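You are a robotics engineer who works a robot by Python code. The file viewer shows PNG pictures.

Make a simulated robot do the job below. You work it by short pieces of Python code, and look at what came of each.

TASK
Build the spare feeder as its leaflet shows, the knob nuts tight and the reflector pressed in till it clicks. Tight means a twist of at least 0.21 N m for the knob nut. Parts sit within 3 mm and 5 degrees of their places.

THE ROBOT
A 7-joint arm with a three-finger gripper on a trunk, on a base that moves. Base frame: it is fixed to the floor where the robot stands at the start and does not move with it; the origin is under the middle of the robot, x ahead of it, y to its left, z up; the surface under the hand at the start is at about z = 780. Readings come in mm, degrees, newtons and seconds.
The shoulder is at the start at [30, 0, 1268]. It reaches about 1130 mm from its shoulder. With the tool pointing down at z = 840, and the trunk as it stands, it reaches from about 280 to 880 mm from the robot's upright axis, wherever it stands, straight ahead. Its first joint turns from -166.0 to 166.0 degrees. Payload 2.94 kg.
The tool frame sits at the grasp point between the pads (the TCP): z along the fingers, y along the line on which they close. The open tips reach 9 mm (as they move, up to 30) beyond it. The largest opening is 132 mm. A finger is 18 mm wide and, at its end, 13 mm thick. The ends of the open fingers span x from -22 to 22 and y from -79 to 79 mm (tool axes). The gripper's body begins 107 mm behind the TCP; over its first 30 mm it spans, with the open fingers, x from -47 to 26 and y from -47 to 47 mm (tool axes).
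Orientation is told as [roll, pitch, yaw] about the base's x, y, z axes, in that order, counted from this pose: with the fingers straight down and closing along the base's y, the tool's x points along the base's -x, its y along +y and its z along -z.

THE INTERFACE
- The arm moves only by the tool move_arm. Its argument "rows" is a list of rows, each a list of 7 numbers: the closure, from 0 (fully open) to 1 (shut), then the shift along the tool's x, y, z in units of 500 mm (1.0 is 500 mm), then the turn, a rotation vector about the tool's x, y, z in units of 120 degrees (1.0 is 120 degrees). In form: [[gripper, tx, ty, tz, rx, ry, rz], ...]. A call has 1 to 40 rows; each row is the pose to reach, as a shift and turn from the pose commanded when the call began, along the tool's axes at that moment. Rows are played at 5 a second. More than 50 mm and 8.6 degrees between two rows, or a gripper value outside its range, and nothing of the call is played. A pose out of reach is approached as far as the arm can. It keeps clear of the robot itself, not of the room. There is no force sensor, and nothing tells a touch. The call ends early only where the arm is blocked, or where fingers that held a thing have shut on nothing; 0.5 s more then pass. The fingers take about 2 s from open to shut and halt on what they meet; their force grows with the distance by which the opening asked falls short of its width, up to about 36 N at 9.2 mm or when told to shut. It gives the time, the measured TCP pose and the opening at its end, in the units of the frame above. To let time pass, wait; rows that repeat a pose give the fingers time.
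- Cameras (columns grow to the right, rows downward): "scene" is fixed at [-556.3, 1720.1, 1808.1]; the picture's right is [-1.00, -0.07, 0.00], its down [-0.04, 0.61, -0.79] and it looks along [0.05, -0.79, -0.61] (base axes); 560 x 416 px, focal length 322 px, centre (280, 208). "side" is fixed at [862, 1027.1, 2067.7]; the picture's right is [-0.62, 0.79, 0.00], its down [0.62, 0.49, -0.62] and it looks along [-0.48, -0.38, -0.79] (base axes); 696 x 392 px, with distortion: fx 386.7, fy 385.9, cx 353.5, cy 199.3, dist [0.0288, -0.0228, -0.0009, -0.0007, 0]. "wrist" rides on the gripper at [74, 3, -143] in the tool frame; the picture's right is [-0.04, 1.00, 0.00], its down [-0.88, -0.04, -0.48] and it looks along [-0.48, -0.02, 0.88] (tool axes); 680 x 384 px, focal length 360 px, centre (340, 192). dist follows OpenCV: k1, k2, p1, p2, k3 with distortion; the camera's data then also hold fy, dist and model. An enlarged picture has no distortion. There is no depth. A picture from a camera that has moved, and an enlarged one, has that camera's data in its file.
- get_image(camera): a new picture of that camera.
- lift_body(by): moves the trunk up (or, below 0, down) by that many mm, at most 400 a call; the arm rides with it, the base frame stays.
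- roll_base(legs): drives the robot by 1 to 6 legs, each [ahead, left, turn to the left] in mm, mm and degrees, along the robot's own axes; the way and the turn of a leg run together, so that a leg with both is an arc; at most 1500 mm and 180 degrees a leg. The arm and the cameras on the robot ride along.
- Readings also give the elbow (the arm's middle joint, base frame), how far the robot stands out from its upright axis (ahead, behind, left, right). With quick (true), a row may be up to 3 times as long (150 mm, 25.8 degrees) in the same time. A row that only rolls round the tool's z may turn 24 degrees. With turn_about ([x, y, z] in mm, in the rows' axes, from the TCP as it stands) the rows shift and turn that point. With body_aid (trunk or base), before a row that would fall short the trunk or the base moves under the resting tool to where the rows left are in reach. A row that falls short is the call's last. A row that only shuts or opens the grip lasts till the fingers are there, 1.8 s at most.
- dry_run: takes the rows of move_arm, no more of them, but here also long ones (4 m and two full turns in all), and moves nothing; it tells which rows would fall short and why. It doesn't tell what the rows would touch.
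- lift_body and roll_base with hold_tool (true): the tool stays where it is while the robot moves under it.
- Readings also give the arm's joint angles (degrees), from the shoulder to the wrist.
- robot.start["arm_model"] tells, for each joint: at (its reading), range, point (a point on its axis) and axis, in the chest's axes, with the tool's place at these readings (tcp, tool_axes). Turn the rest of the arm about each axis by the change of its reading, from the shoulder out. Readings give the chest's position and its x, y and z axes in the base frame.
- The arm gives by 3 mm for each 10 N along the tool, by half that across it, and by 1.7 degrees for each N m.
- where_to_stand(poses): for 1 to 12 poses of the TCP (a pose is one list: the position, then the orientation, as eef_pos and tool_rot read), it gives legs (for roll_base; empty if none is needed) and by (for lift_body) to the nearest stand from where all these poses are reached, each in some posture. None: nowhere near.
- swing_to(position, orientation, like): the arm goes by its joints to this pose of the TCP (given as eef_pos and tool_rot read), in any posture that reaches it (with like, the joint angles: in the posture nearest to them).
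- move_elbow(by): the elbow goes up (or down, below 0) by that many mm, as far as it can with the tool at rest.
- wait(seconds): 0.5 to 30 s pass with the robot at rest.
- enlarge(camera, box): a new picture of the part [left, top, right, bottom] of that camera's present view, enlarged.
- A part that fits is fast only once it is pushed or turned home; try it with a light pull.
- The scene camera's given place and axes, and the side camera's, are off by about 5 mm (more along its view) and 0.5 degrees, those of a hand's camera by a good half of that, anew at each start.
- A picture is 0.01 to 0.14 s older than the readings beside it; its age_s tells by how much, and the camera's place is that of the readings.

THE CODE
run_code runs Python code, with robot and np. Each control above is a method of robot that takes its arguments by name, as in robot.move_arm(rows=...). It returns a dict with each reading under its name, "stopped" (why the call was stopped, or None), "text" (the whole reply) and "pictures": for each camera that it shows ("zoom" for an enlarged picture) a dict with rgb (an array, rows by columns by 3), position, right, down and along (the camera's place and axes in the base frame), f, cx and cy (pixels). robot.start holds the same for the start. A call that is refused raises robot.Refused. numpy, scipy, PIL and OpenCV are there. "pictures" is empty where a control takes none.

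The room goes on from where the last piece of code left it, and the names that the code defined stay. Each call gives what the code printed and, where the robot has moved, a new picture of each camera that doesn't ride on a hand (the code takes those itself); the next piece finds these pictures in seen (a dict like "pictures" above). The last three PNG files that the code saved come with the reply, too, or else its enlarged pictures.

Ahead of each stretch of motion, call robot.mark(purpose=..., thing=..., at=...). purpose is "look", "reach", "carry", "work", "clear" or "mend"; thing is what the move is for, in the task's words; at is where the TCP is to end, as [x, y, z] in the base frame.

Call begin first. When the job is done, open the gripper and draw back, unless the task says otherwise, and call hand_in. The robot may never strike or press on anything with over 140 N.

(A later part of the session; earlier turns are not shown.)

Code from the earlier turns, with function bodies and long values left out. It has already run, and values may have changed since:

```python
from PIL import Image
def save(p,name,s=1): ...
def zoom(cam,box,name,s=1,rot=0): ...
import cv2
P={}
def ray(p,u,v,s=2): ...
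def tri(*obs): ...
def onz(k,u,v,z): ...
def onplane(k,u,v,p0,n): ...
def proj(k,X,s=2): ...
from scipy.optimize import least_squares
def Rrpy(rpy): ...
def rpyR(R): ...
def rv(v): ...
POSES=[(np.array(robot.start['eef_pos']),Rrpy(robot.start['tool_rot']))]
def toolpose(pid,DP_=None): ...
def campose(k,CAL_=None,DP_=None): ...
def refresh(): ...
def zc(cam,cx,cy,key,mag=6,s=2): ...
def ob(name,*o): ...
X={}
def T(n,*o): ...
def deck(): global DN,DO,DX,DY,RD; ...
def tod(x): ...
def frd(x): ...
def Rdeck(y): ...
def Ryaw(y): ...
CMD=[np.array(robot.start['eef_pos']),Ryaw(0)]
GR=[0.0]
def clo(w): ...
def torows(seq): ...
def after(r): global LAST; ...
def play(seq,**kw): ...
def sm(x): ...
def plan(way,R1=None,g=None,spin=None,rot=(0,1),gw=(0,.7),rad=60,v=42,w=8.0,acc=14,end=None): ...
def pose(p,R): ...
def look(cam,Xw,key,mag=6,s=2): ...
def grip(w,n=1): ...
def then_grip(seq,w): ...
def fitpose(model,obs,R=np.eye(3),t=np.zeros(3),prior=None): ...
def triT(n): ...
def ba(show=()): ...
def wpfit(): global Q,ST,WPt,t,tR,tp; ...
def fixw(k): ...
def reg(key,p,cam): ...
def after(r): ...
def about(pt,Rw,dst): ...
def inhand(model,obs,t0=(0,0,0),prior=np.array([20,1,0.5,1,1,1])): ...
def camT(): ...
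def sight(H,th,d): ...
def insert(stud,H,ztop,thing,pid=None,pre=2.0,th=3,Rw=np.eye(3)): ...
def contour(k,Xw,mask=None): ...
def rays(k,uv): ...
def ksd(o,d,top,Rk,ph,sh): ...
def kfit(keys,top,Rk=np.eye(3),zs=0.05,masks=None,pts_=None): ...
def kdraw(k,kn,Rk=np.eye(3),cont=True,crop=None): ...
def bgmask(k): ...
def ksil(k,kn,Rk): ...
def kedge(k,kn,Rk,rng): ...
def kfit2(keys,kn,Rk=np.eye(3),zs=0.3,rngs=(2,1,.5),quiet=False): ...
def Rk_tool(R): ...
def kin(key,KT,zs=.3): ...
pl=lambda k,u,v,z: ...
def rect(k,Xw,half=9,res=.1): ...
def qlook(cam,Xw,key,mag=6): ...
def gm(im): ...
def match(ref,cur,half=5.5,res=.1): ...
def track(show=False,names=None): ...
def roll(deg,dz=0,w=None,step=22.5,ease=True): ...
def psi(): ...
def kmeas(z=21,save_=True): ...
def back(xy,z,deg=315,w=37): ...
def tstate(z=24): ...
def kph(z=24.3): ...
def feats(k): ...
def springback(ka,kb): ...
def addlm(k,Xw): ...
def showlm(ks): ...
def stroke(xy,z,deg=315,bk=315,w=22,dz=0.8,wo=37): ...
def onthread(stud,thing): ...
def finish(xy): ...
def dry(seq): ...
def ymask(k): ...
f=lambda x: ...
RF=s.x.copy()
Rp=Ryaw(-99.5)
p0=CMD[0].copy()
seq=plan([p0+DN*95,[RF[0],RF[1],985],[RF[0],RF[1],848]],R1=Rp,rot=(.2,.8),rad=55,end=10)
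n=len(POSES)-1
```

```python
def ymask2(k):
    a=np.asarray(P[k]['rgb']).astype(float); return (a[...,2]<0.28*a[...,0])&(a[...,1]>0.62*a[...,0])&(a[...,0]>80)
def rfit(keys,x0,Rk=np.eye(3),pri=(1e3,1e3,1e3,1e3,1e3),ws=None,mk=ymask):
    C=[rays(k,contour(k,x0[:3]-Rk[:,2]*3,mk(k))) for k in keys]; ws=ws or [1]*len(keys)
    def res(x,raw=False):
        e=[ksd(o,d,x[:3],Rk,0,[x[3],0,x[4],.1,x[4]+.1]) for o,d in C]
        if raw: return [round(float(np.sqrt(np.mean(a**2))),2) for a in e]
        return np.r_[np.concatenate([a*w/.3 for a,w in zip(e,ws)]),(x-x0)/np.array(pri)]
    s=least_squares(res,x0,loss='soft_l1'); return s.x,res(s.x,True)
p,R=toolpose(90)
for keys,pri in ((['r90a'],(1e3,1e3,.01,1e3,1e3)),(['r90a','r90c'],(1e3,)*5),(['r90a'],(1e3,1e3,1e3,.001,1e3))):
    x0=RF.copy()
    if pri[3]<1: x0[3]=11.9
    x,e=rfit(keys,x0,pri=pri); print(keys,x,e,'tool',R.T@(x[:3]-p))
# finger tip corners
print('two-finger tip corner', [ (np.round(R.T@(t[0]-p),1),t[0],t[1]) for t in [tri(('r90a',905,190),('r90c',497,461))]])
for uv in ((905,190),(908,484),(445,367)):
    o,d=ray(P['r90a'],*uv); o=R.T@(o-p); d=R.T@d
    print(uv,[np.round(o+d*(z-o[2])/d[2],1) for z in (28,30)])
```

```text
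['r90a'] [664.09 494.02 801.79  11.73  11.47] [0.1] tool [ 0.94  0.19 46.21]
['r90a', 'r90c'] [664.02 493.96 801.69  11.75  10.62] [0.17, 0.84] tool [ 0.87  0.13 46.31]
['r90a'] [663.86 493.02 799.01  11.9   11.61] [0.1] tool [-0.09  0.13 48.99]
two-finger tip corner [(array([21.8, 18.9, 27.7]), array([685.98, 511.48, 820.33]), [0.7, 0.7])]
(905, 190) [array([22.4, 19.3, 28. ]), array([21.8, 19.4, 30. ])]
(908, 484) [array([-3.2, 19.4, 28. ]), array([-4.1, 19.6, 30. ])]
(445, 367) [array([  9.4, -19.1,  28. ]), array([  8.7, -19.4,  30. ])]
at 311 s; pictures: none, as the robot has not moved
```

```python
tg=np.array([663.9,493.6,823.])
seq=then_grip(plan([tg],end=10),0)
robot.mark(purpose='reach',thing='reflector',at=tg.tolist())
play(seq)
n=len(POSES)-1
look('wrist',RF[:3],f'r{n}a',3); look('scene',RF[:3]+[0,0,30],f'r{n}c',6); look('side',RF[:3],f'r{n}s',6)
```

```text
pid 91 t 313.3 pos [663.3 494.8 823.1] rot [-0.1, -0.1, -99.4] w 22.9 | err [-0.6  1.2  0.1] [-0.08  0.12  0.1 ] j [-37.9, 58.3, 31.6, 29.0, 0.1, 60.8, 137.4] stopped None
at 313 s; pictures: scene, side, r91a.png, r91c.png, r91s.png
```

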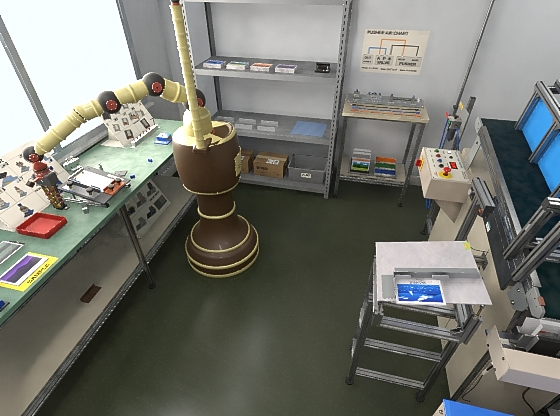

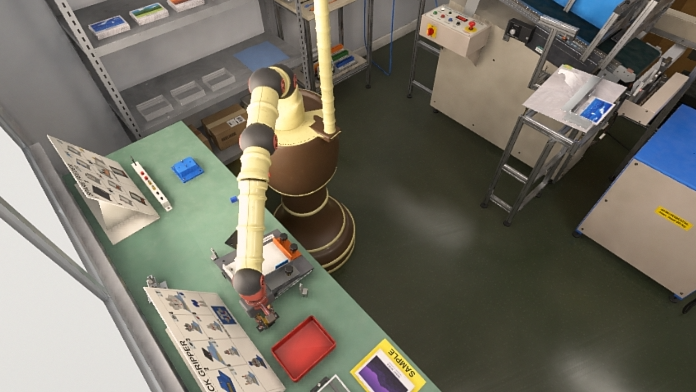

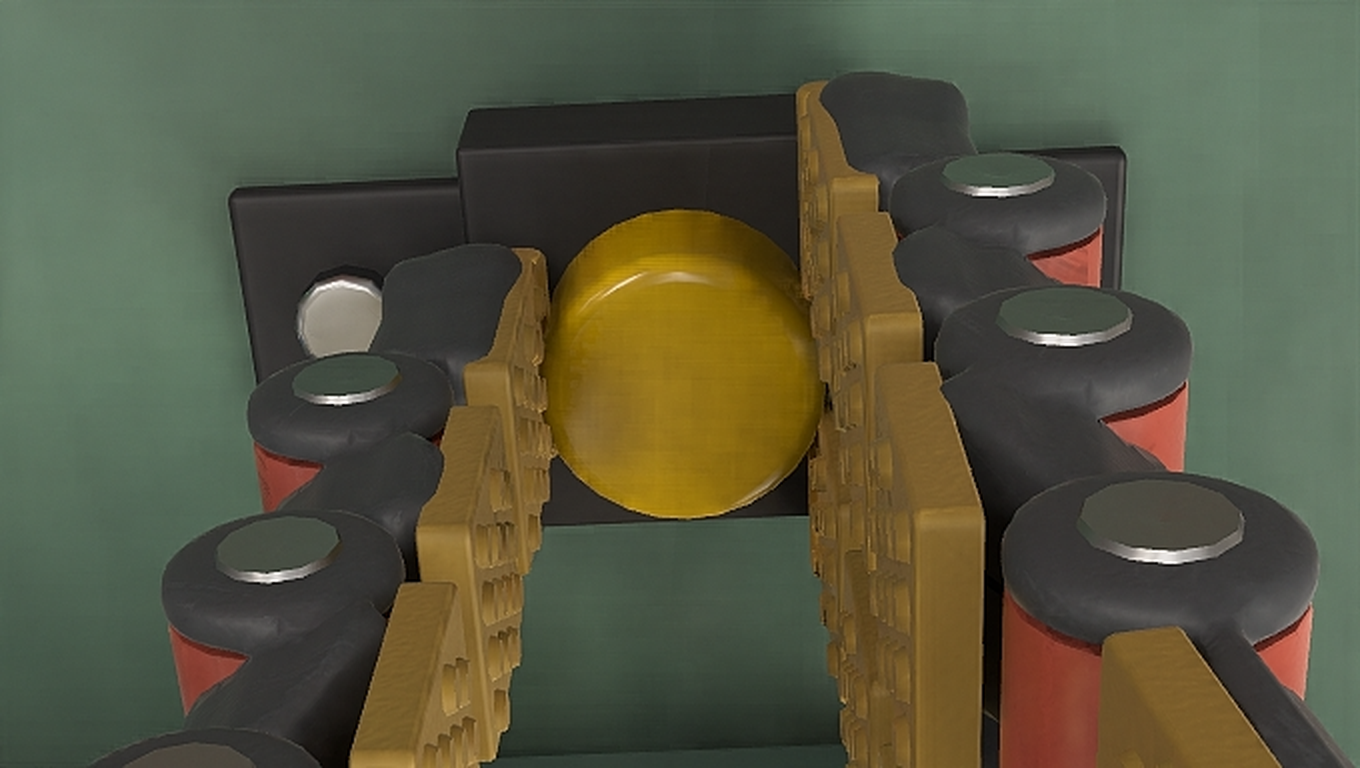

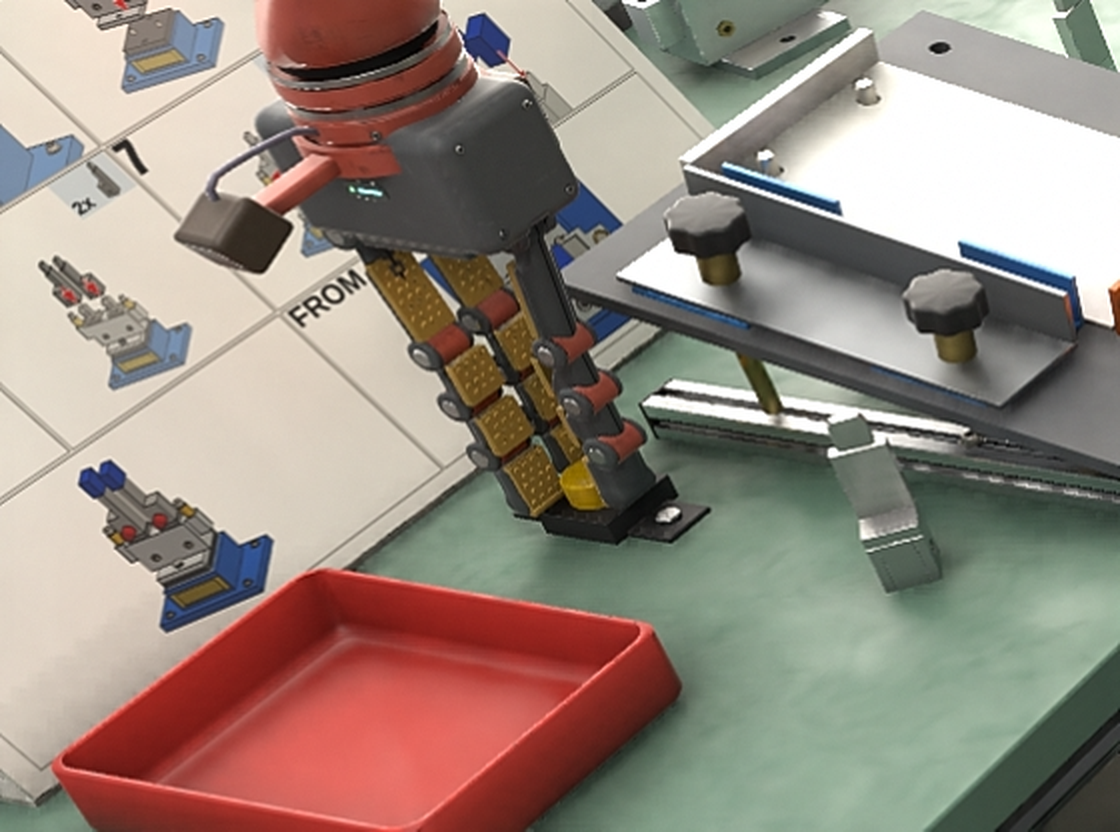

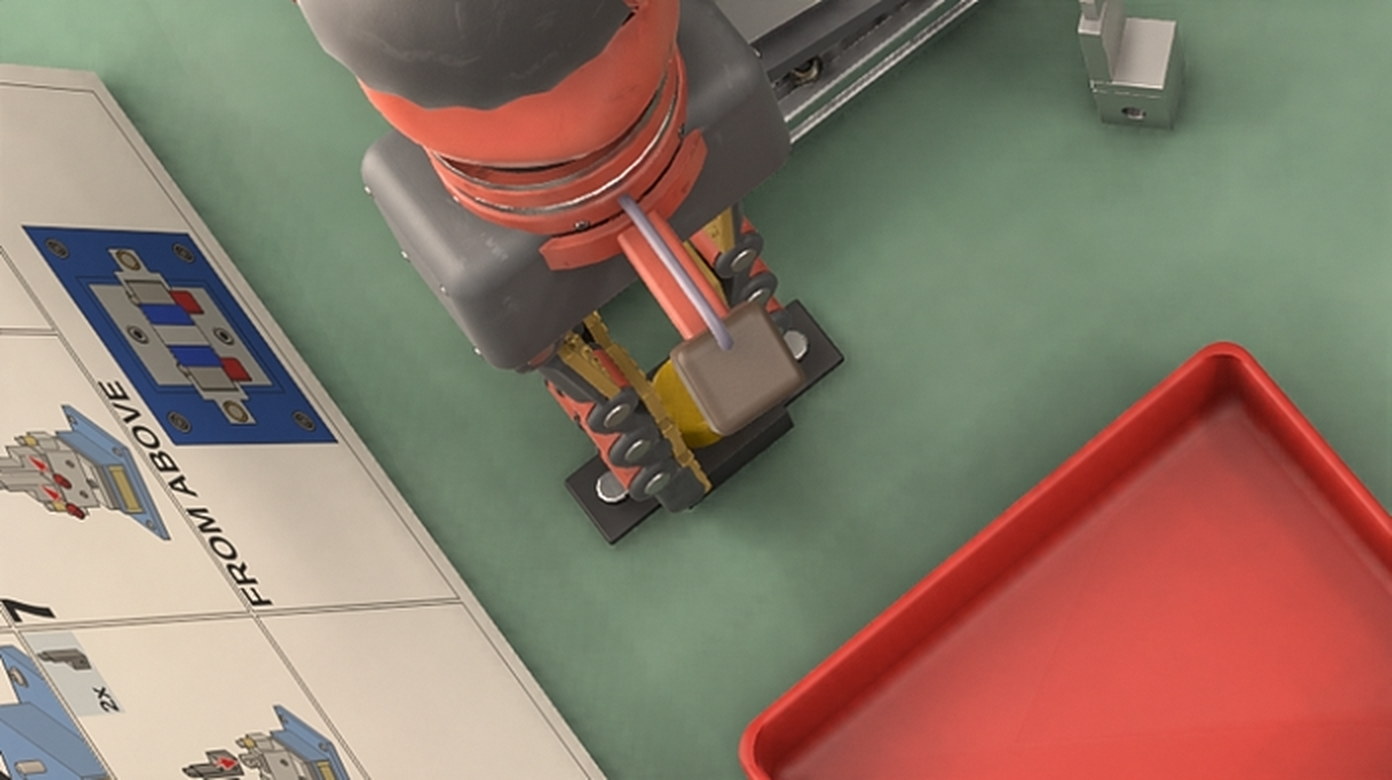

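```python
Rh=Rdeck(-105); H=X['hole'].copy(); print(tod(H))
p0=CMD[0].copy()
seq=plan([[p0[0],p0[1],1000],H+DN*140,H+DN*82],R1=Rh,rot=(.35,.85),rad=45,acc=9,end=12)
dry(seq)
print([tuple(np.round(tod(p+R[:,2]*45)).astype(int).tolist()) for p,R,g in seq])
robot.mark(purpose='carry',thing='reflector',at=(H+DN*33).tolist())
play(seq)
n=len(POSES)-1; track()
look('wrist',H+DN*30,f'r{n}a',3); look('scene',H+DN*40,f'r{n}c',6); look('side',H+DN*30,f'r{n}s',6)
```

```text
[106.07 -94.2   -0.13]
15 every row is in reach
[(92, 156, -81), (95, 156, -67), (100, 156, -44), (107, 156, -12), (115, 156, 27), (123, 151, 66), (124, 119, 87), (121, 80, 89), (118, 41, 90), (115, 1, 91), (112, -38, 93), (108, -78, 89), (106, -94, 65), (106, -94, 45), (106, -94, 37)]
pid 92 t 317.4 pos [604.4 249.1 946.8] rot [11.5, 3.1, -114.2] w 22.9 | err [ 1.57 -1.48  0.39] [ 0.13  0.2  -0.03] j [-26.5, 7.5, 55.7, 70.9, -11.8, 36.3, 150.0] stopped None
  track: off [ 0.24 -0.41 -1.07] rot [-0.04  0.15  0.12] sd z,yaw [0.56 0.1 ] tcp deck [106.31 -94.61  80.8 ] [('lb1', 0.1), ('lipA', 1.2), ('cA', 0.8), ('lb2', 0.3), ('lb3', 0.2), ('lbt', 0.1)]
at 317 s; pictures: scene, side, r92a.png, r92c.png, r92s.png
```

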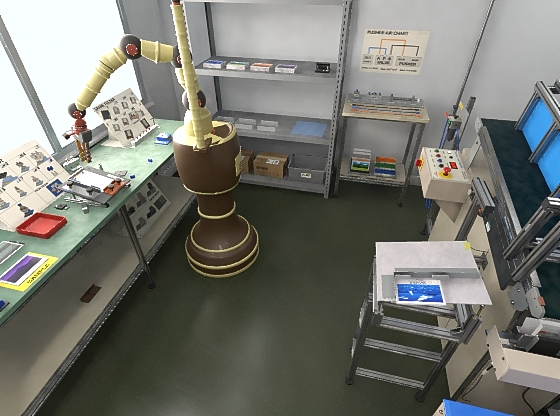

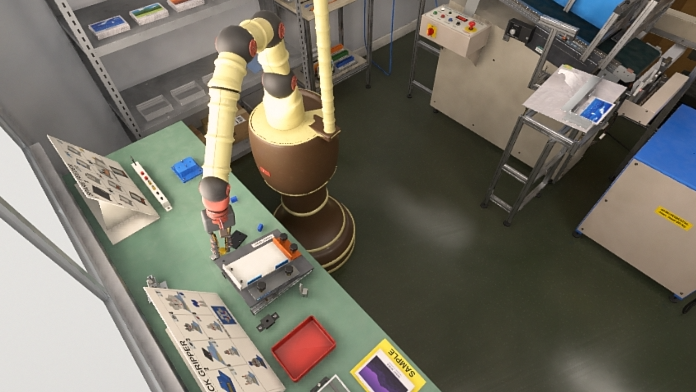

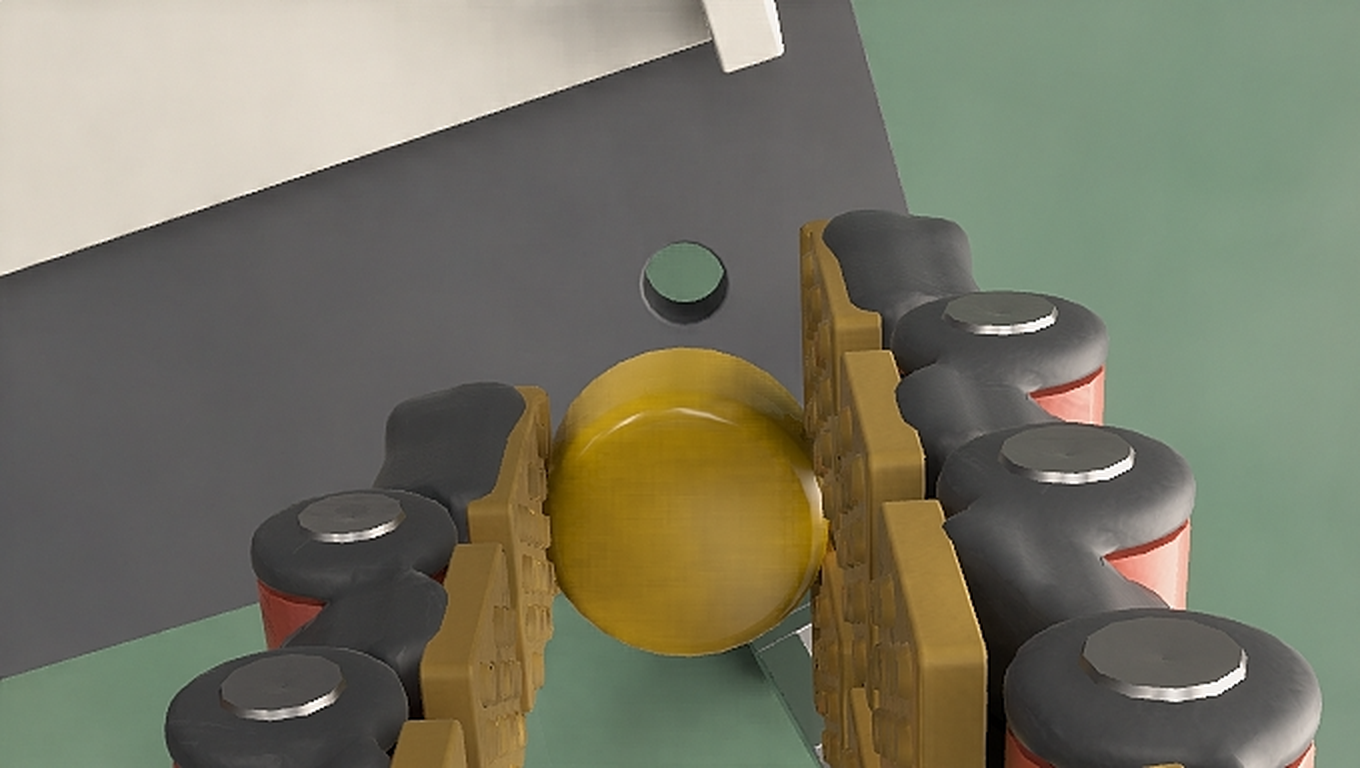

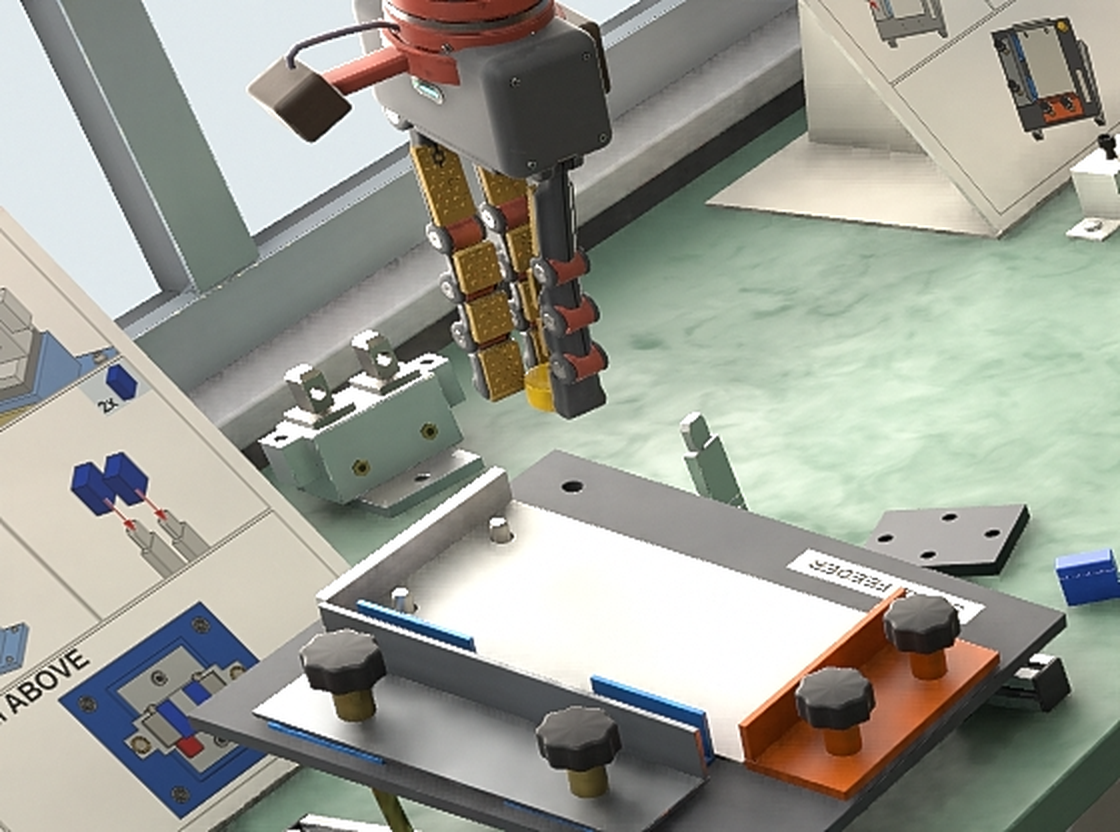

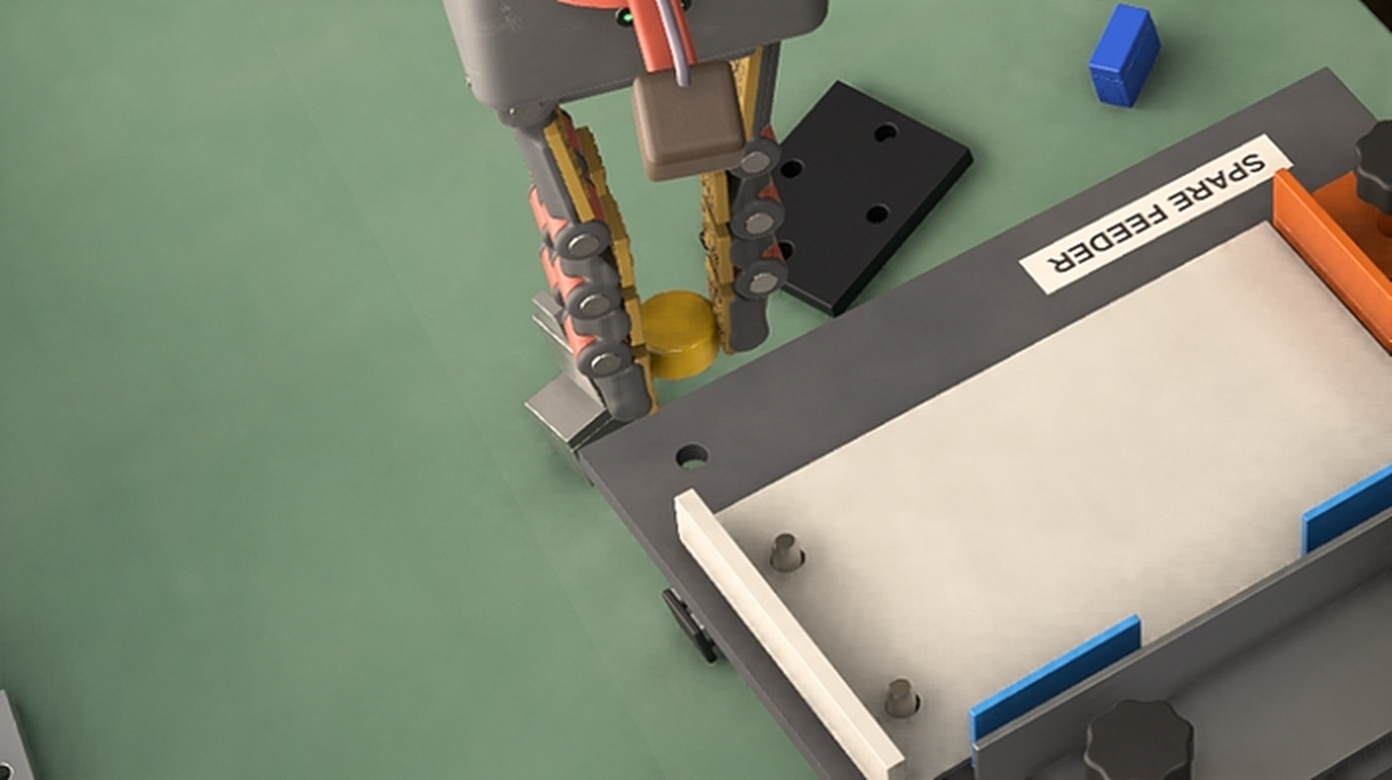

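```python
n=92
qlook('wrist',H,'r92h',6); p,R=toolpose(92); qlook('wrist',p+R[:,2]*27,'r92b',6)
def arcs(k,c,Rk,angs,Rr=11.75,h=11.):
    """silhouette points of the head by radial search from its picture centre"""
    a=np.asarray(P[k]['rgb']).astype(np.float32); y=(a[...,0]-a[...,2])
    uv=proj(k,c,1); rr=np.linalg.norm(proj(k,c+P[k]['right']*Rr,1)-uv); out=[]
    for t in np.radians(angs):
        s=np.linspace(.75*rr,1.45*rr,200); U=uv[0]+s*np.cos(t); V=uv[1]+s*np.sin(t)
        v=cv2.remap(y,(U-.5).astype('float32')[None],(V-.5).astype('float32')[None],cv2.INTER_LINEAR)[0]
        g=np.gradient(cv2.GaussianBlur(v[None],(0,0),2)[0]); i=np.argmin(g); out.append((U[i]*2,V[i]*2))
    return np.array(out)
Rk=RD
c=p+R[:,2]*27
A1=arcs('r92b',c,Rk,np.r_[np.arange(-140,-42,4),np.arange(45,140,4)])
A2=arcs('r92s',c,Rk,np.r_[np.arange(-130,-60,4),np.arange(40,115,4)])
C=[rays('r92b',A1),rays('r92s',A2)]
def res(x,raw=False):
    e=[ksd(o,d,x[:3],Rk,0,[x[3],0,x[4],.1,x[4]+.1]) for o,d in C]
    if raw: return [round(float(np.sqrt(np.mean(a**2))),2) for a in e]
    return np.r_[e[0]/.1,e[1]/.3,(x[3]-11.8)/.1]
s=least_squares(res,np.r_[p+R[:,2]*22,11.8,11],loss='soft_l1'); x=s.x
print('top deck',tod(x[:3]),'tool',R.T@(x[:3]-p),x[3:],res(x,True))
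print('hole wrist',pl('r92a',685,282.5,0),'side',pl('r92s',691.5,456,0),'scene',pl('r92c',572,486,0))
t=tri(('r92a',685,282.5),('r92s',691.5,456),('r92c',572,486)); print(tod(t[0]),t[1],R.T@(t[0]-p))
SH=[x[3],0,x[4],.1,x[4]+.1]
Image.fromarray(kdraw('r92b',np.r_[x[:3],0],Rk,cont=False)).save('a.png'); Image.fromarray(kdraw('r92s',np.r_[x[:3],0],Rk,cont=False,crop=150)).save('b.png'); save(P['r92h'],'c.png',2)
```

```text
top deck [106.46 -94.67  62.88] tool [ 0.01  0.2  17.92] [11.58 11.73] [0.04, 0.17]
hole wrist [620.26 248.25 866.46] side [619.88 247.43 866.4 ] scene [620.34 247.78 866.49]
[106.42 -93.72   0.42] [0.3, 0.3, 0.1] [ 1.    0.07 80.38]
at 317 s; pictures: a.png, b.png, c.png
```

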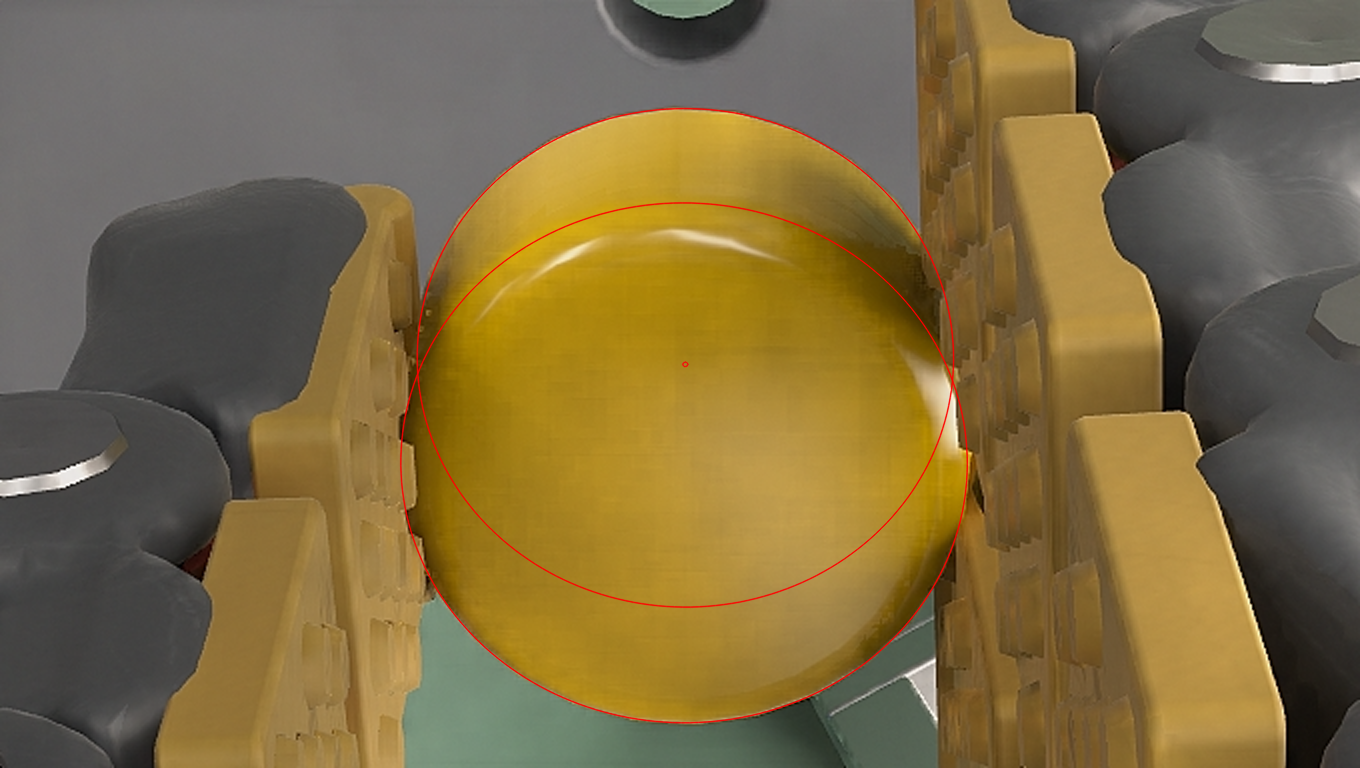

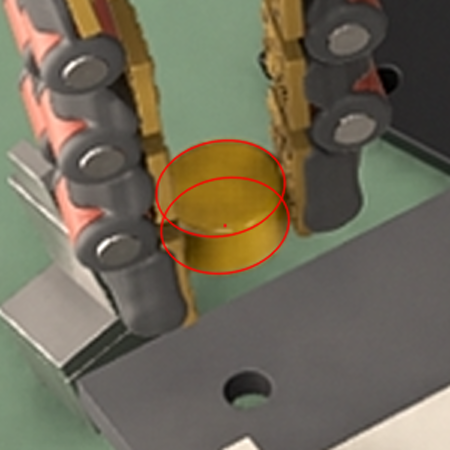

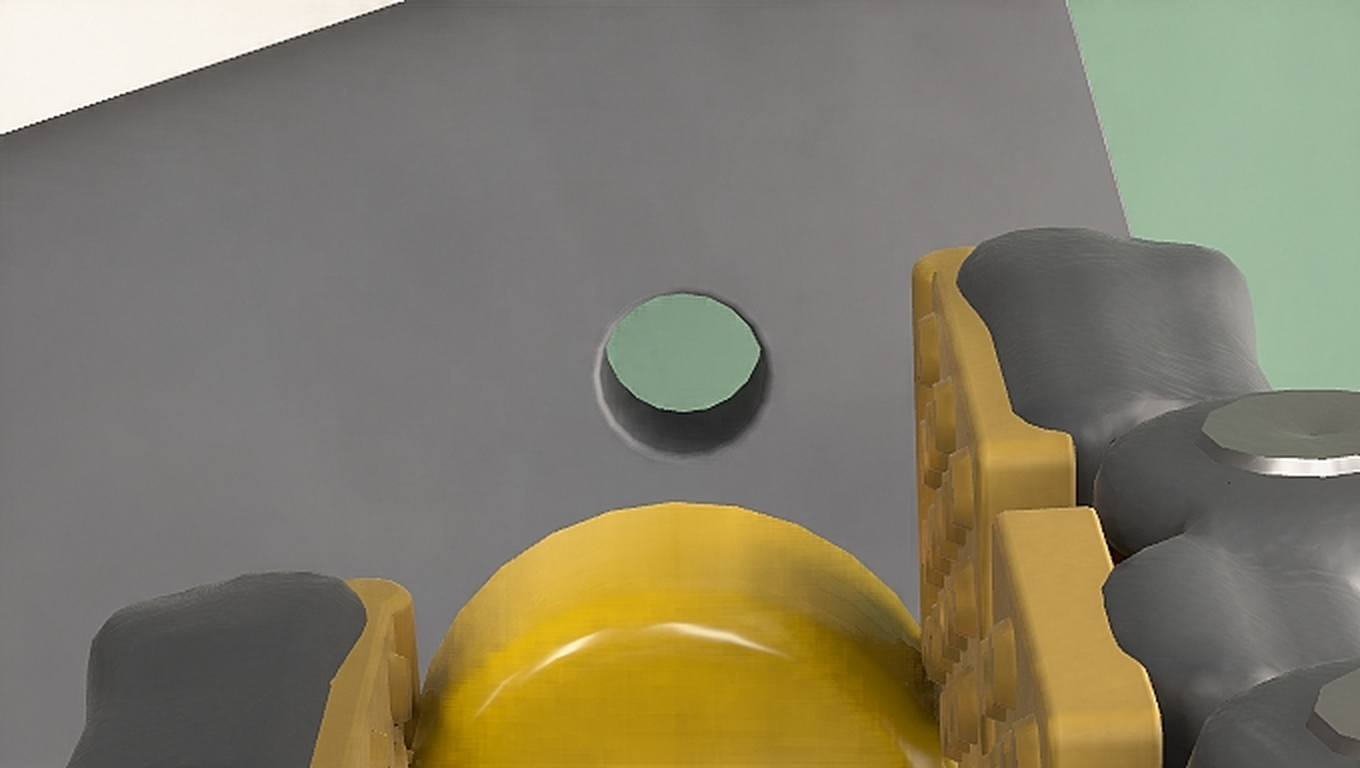

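```python
def crop(k,u,v,r,s=14,circ=()):
    a=np.asarray(P[k]['rgb']).astype('uint8'); u0,v0=int(u/2-r),int(v/2-r)
    im=cv2.resize(a[v0:v0+2*r,u0:u0+2*r],None,fx=s,fy=s,interpolation=cv2.INTER_CUBIC)
    th=np.linspace(0,2*np.pi,100)
    for c,rr,col in circ:
        uv=(proj(k,c+rr*(np.outer(np.cos(th),DX)+np.outer(np.sin(th),DY)),1)-[u0,v0])*s-.5
        cv2.polylines(im,[np.round(uv*16).astype('int32')],True,col,1,cv2.LINE_AA,4)
    return im
def rsd(o,d,top,Rk,Rr,h,b):
    o=(o-top)@Rk; d=d@Rk; z=np.r_[-b*(1-np.cos(np.linspace(0,np.pi/2,8))),np.linspace(-b,-h+b,12),-h+b*(1-np.cos(np.linspace(np.pi/2,0,8)))]
    rz=np.r_[Rr-b+b*np.sin(np.linspace(0,np.pi/2,8)),[Rr]*12,Rr-b+b*np.sin(np.linspace(np.pi/2,0,8))]
    q=o[:2]+d[:,None,:2]*((z-o[2])[None,:]/d[:,2:3])[...,None]
    return (np.hypot(q[...,0],q[...,1])-rz).min(1)
# shape from the free view
A0=arcs('r90a',np.array([664.1,494,796.5]),np.eye(3),np.arange(0,360,4)); C0=rays('r90a',A0)
s=least_squares(lambda x:rsd(*C0,x[:3],np.eye(3),11.95,x[3],x[4])/.1,np.r_[664,494,801,12,1],loss='soft_l1'); p90,R90=toolpose(90); print(s.x,np.std(s.fun)*.1,R90.T@(s.x[:3]-p90))
A3=arcs('r92c',p+R[:,2]*25,RD,np.arange(95,265,8)); C3=rays('r92c',A3)
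for use in (0,1):
    def res(x):
        e=[rsd(o,d,x[:3],RD,11.95,x[3],x[4]) for o,d in C+[C3]]
        return np.r_[e[0]/.1,e[1]/.5,use*e[2]/.3]
    s=least_squares(res,np.r_[p+R[:,2]*20,12,1],loss='soft_l1'); x=s.x; print(use,tod(x[:3]),R.T@(x[:3]-p),x[3:],np.std(s.fun))
Hw=pl('r92h',684,376,0); print('hole',tod(Hw),R.T@(Hw-p))
circ=[(x[:3]-DN*.5,11.7,(255,0,0)),(x[:3]-DN*(x[3]-.5),11.7,(255,0,0)),(Hw,4.8,(0,255,0)),(p+R@[22,11.45,29],.4,(0,255,255)),(p+R@[9,-11.45,29],.4,(0,255,255))]
Image.fromarray(crop('r92c',550,425,44,11,circ)).save('a.png'); Image.fromarray(crop('r92s',680,380,50,10,circ)).save('b.png')
```

```text
[664.04 493.59 801.96  14.75   2.59] 0.42828241196290223 [ 0.51  0.21 46.04]
0 [106.46 -94.7   64.62] [-0.03  0.2  16.18] [15.77  4.01] 0.2609027520139858
1 [106.24 -95.28  61.3 ] [-0.64  0.15 19.5 ] [11.8   1.24] 1.3242311434001142
hole [106.42 -93.74  -0.  ] [ 0.98  0.07 80.79]
at 317 s; pictures: a.png, b.png
```

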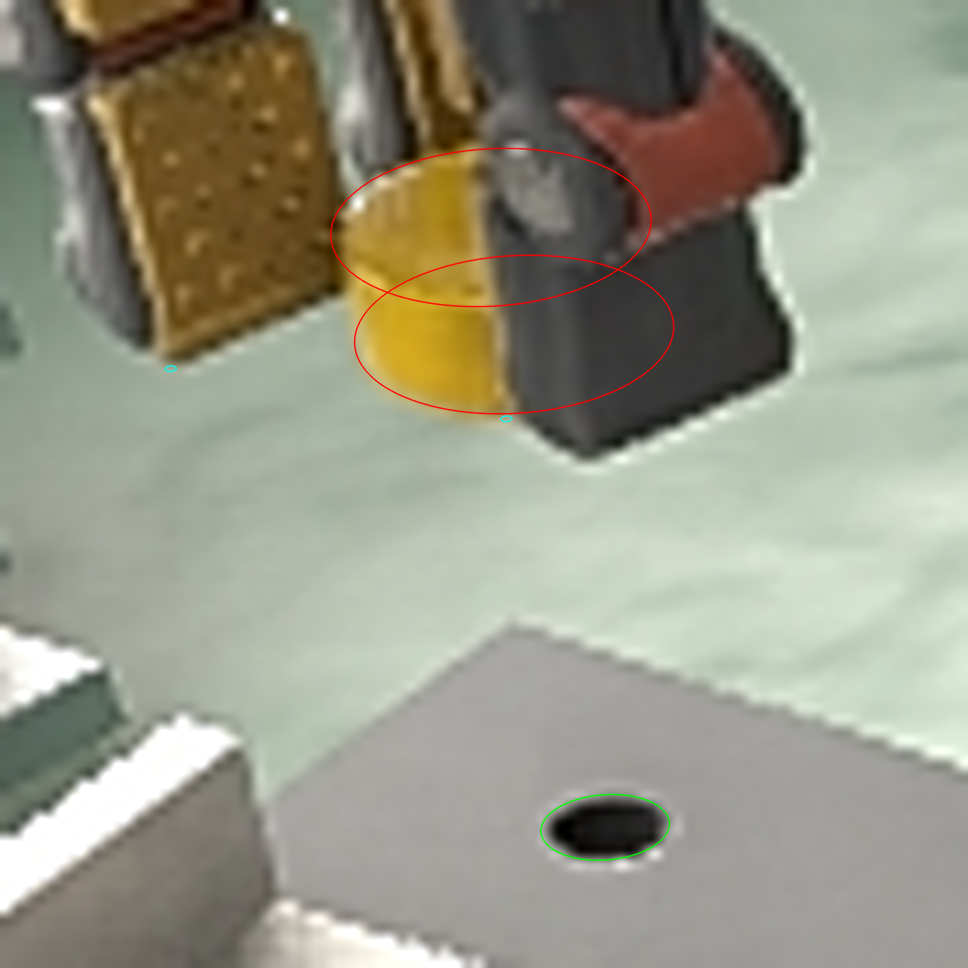

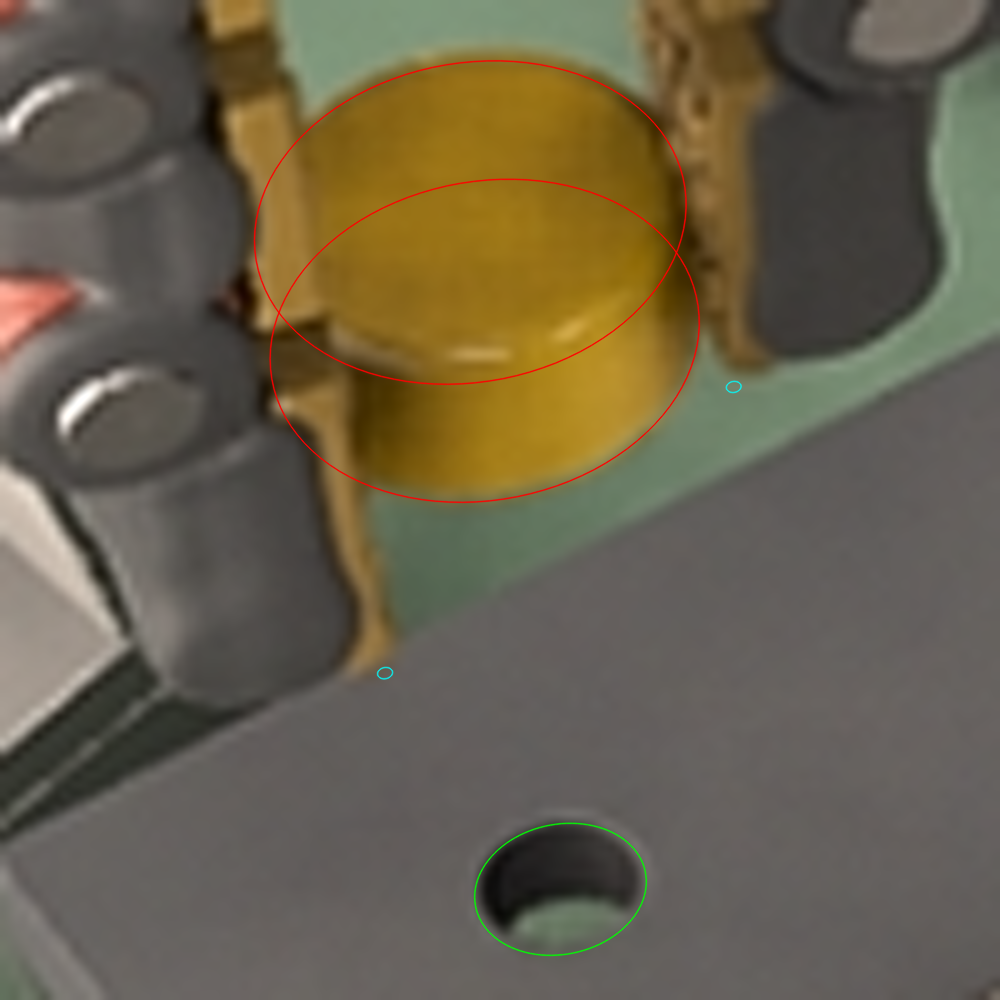

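```python
RT=np.array([-0.45,0.17,19.5])  # reflector top centre in tool
for nm,uv,z in (('lipE',(752,50),20),('wpA',(700,40),4)):
    print(nm,tod(pl('r92a',*uv,z)))
try:
    addlm('lipE',pl('r92a',752,62,20))
except Exception as e: print(e)
q=tod(CMD[0]); tg=frd(np.array([q[0]+.25,q[1]+1.0,40.]))
play(plan([tg],end=8))
n=len(POSES)-1; track(); p,R=toolpose(n); print('refl top',tod(p+R@RT),'peg',tod(p+R@(RT+[0,0,17])))
look('wrist',H+DN*10,f'r{n}a',3); qlook('scene',H+DN*40,f'r{n}c',6); qlook('side',H+DN*30,f'r{n}s',6)
def views(n,zb):
    circ=[(Hw+DN*(zb+11.3),11.7,(255,0,0)),(Hw+DN*(zb+.5),11.7,(255,0,0))]
    ims=[crop(f'r{n}{c}',*proj(f'r{n}{c}',Hw+DN*10),36,10,circ) for c in 'cs']
    Image.fromarray(np.hstack(ims)).save('v.png')
views(n,tod(p)[2]-31.3)
```

```text
lipE [121.19 -68.52  20.  ]
wpA [115.93 -69.29   4.  ]
pid 93 t 318.5 pos [612.6 250.1 904.4] rot [11.5, 3.1, -114.2] w 22.9 | err [ 0.7   0.05 -1.13] [ 0.13  0.2  -0.03] j [-26.2, 12.1, 56.7, 68.4, -12.7, 33.3, 150.7] stopped None
  track: off [ 0.23  0.74 -1.49] rot [-0.06  0.17  0.08] sd z,yaw [0.44 0.07] tcp deck [106.55 -92.47  38.51] [('lb1', 0.1), ('lipA', 1.1), ('cA', 0.6), ('lb2', 0.3), ('lb3', 0.2), ('lbt', 0.2), ('lipE', 0.0)]
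refl top [106.54 -92.97  19.01] peg [106.49 -92.99   2.01]
at 319 s; pictures: scene, side, r93a.png, v.png
```

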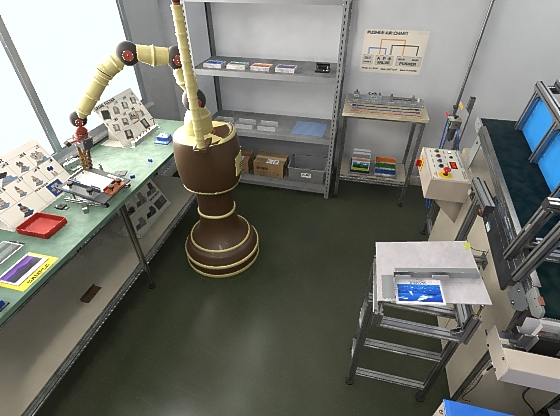

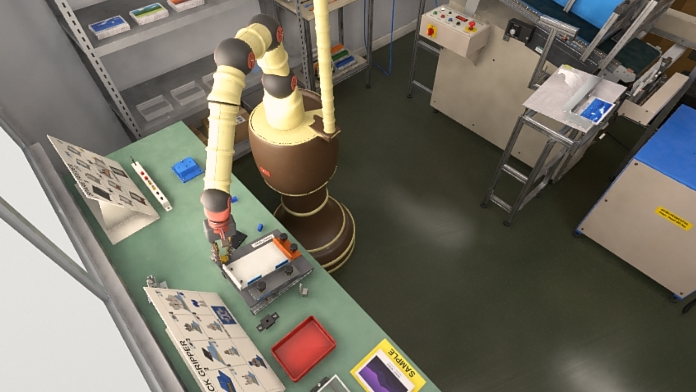

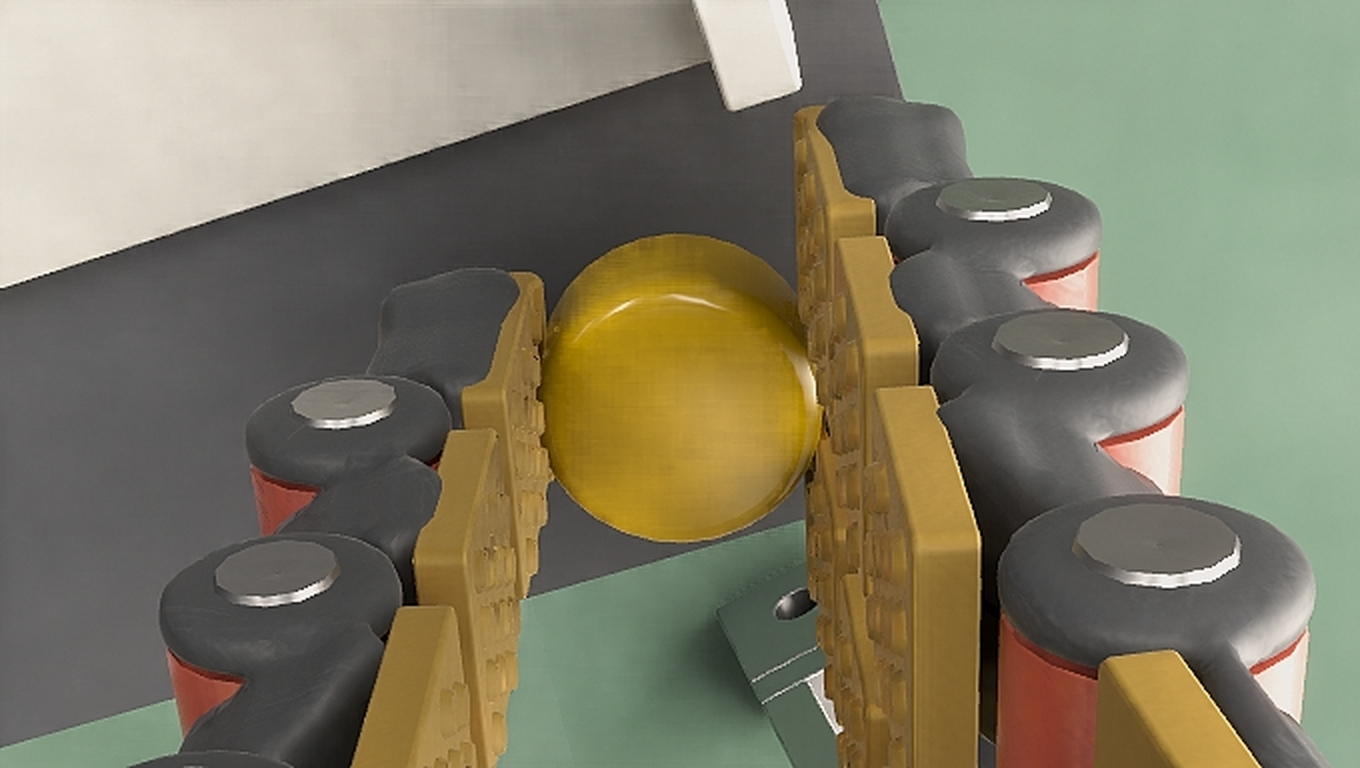

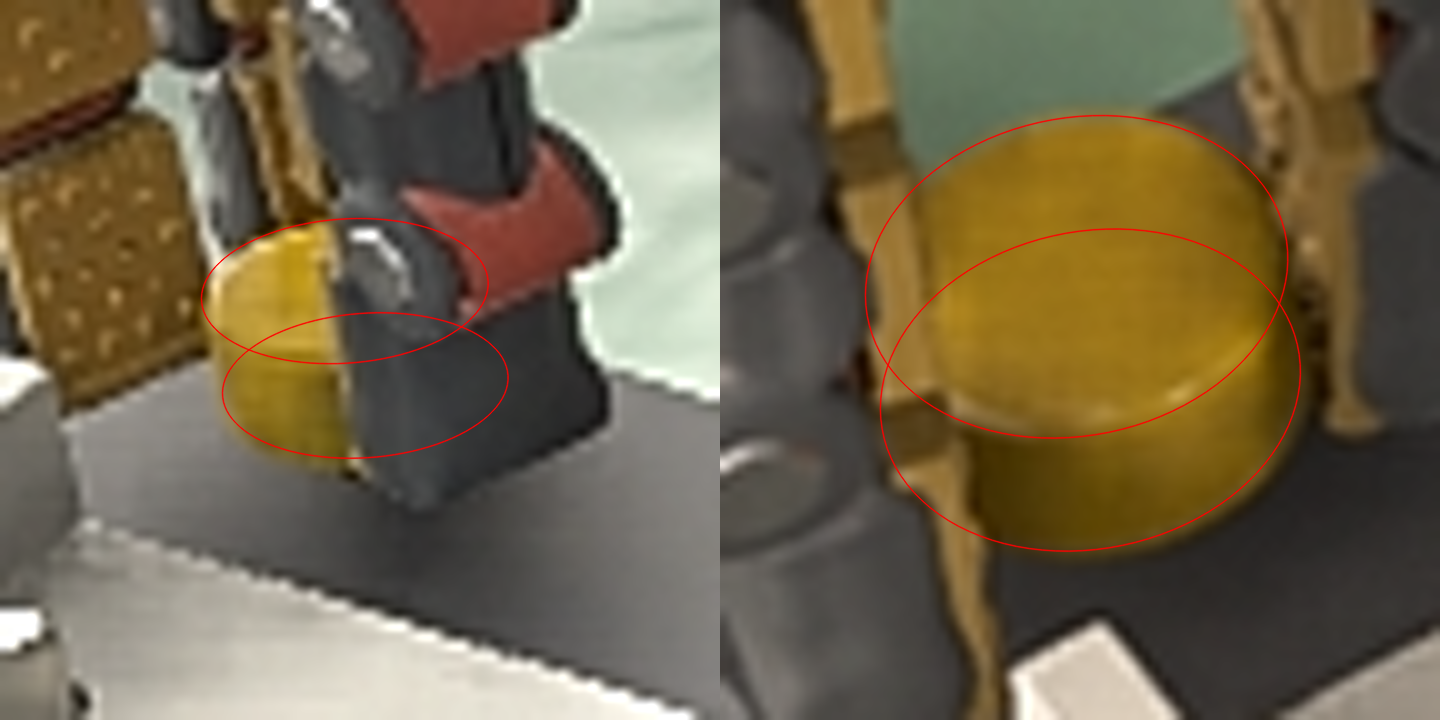

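```python
def inhand(n):
    p,R=toolpose(n); k=f'r{n}b'; qlook('wrist',p+R[:,2]*27,k,6)
    A=arcs(k,p+R[:,2]*27,RD,np.r_[np.arange(-135,-45,4),np.arange(50,135,4)]); o,d=rays(k,A)
    s=least_squares(lambda x:rsd(o,d,p+R@[-.64,x[0],x[1]],Rk_tool(R),11.95,x[2],1.24)/.1,[0,19.5,11.8],loss='soft_l1')
    print('  in hand y,ztop,h',s.x,'top deck',tod(p+R@[-.45,s.x[0],s.x[1]])); return s.x
inhand(93)
q=tod(CMD[0]); tg=frd(np.array([q[0],q[1]-.35,28.]))
robot.mark(purpose='work',thing='reflector',at=frd(np.array([q[0],q[1]-.35,31.5])).tolist())
seq=[(frd(np.array([q[0],q[1]-.35,z])),CMD[1],GR[0]) for z in (38,35.5,33,30.5,28)]
play(seq)
n=len(POSES)-1; track(); inhand(n); p,R=toolpose(n)
look('wrist',H+DN*10,f'r{n}a',3); qlook('scene',H+DN*40,f'r{n}c',6); qlook('side',H+DN*30,f'r{n}s',6); views(n,0)
```

```text
in hand y,ztop,h [ 0.17 19.54 11.89] top deck [106.54 -92.97  18.97]
pid 94 t 319.7 pos [612.8 251.1 898.5] rot [11.5, 3.1, -114.1] w 22.9 | err [-1.52  1.83  4.7 ] [0.13 0.2  0.07] j [-26.0, 13.2, 56.7, 67.7, -12.6, 33.0, 150.5] stopped None
  track: off [0.19 0.82 3.94] rot [-0.03  0.07  0.11] sd z,yaw [0.47 0.09] tcp deck [106.51 -92.73  31.94] [('lipA', 1.1), ('lb2', 0.3), ('lb3', 0.2), ('lbt', 0.1), ('lipE', 0.1)]
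  in hand y,ztop,h [ 0.18 19.58 11.88] top deck [106.54 -93.22  12.36]
at 320 s; pictures: scene, side, r94a.png, v.png
```

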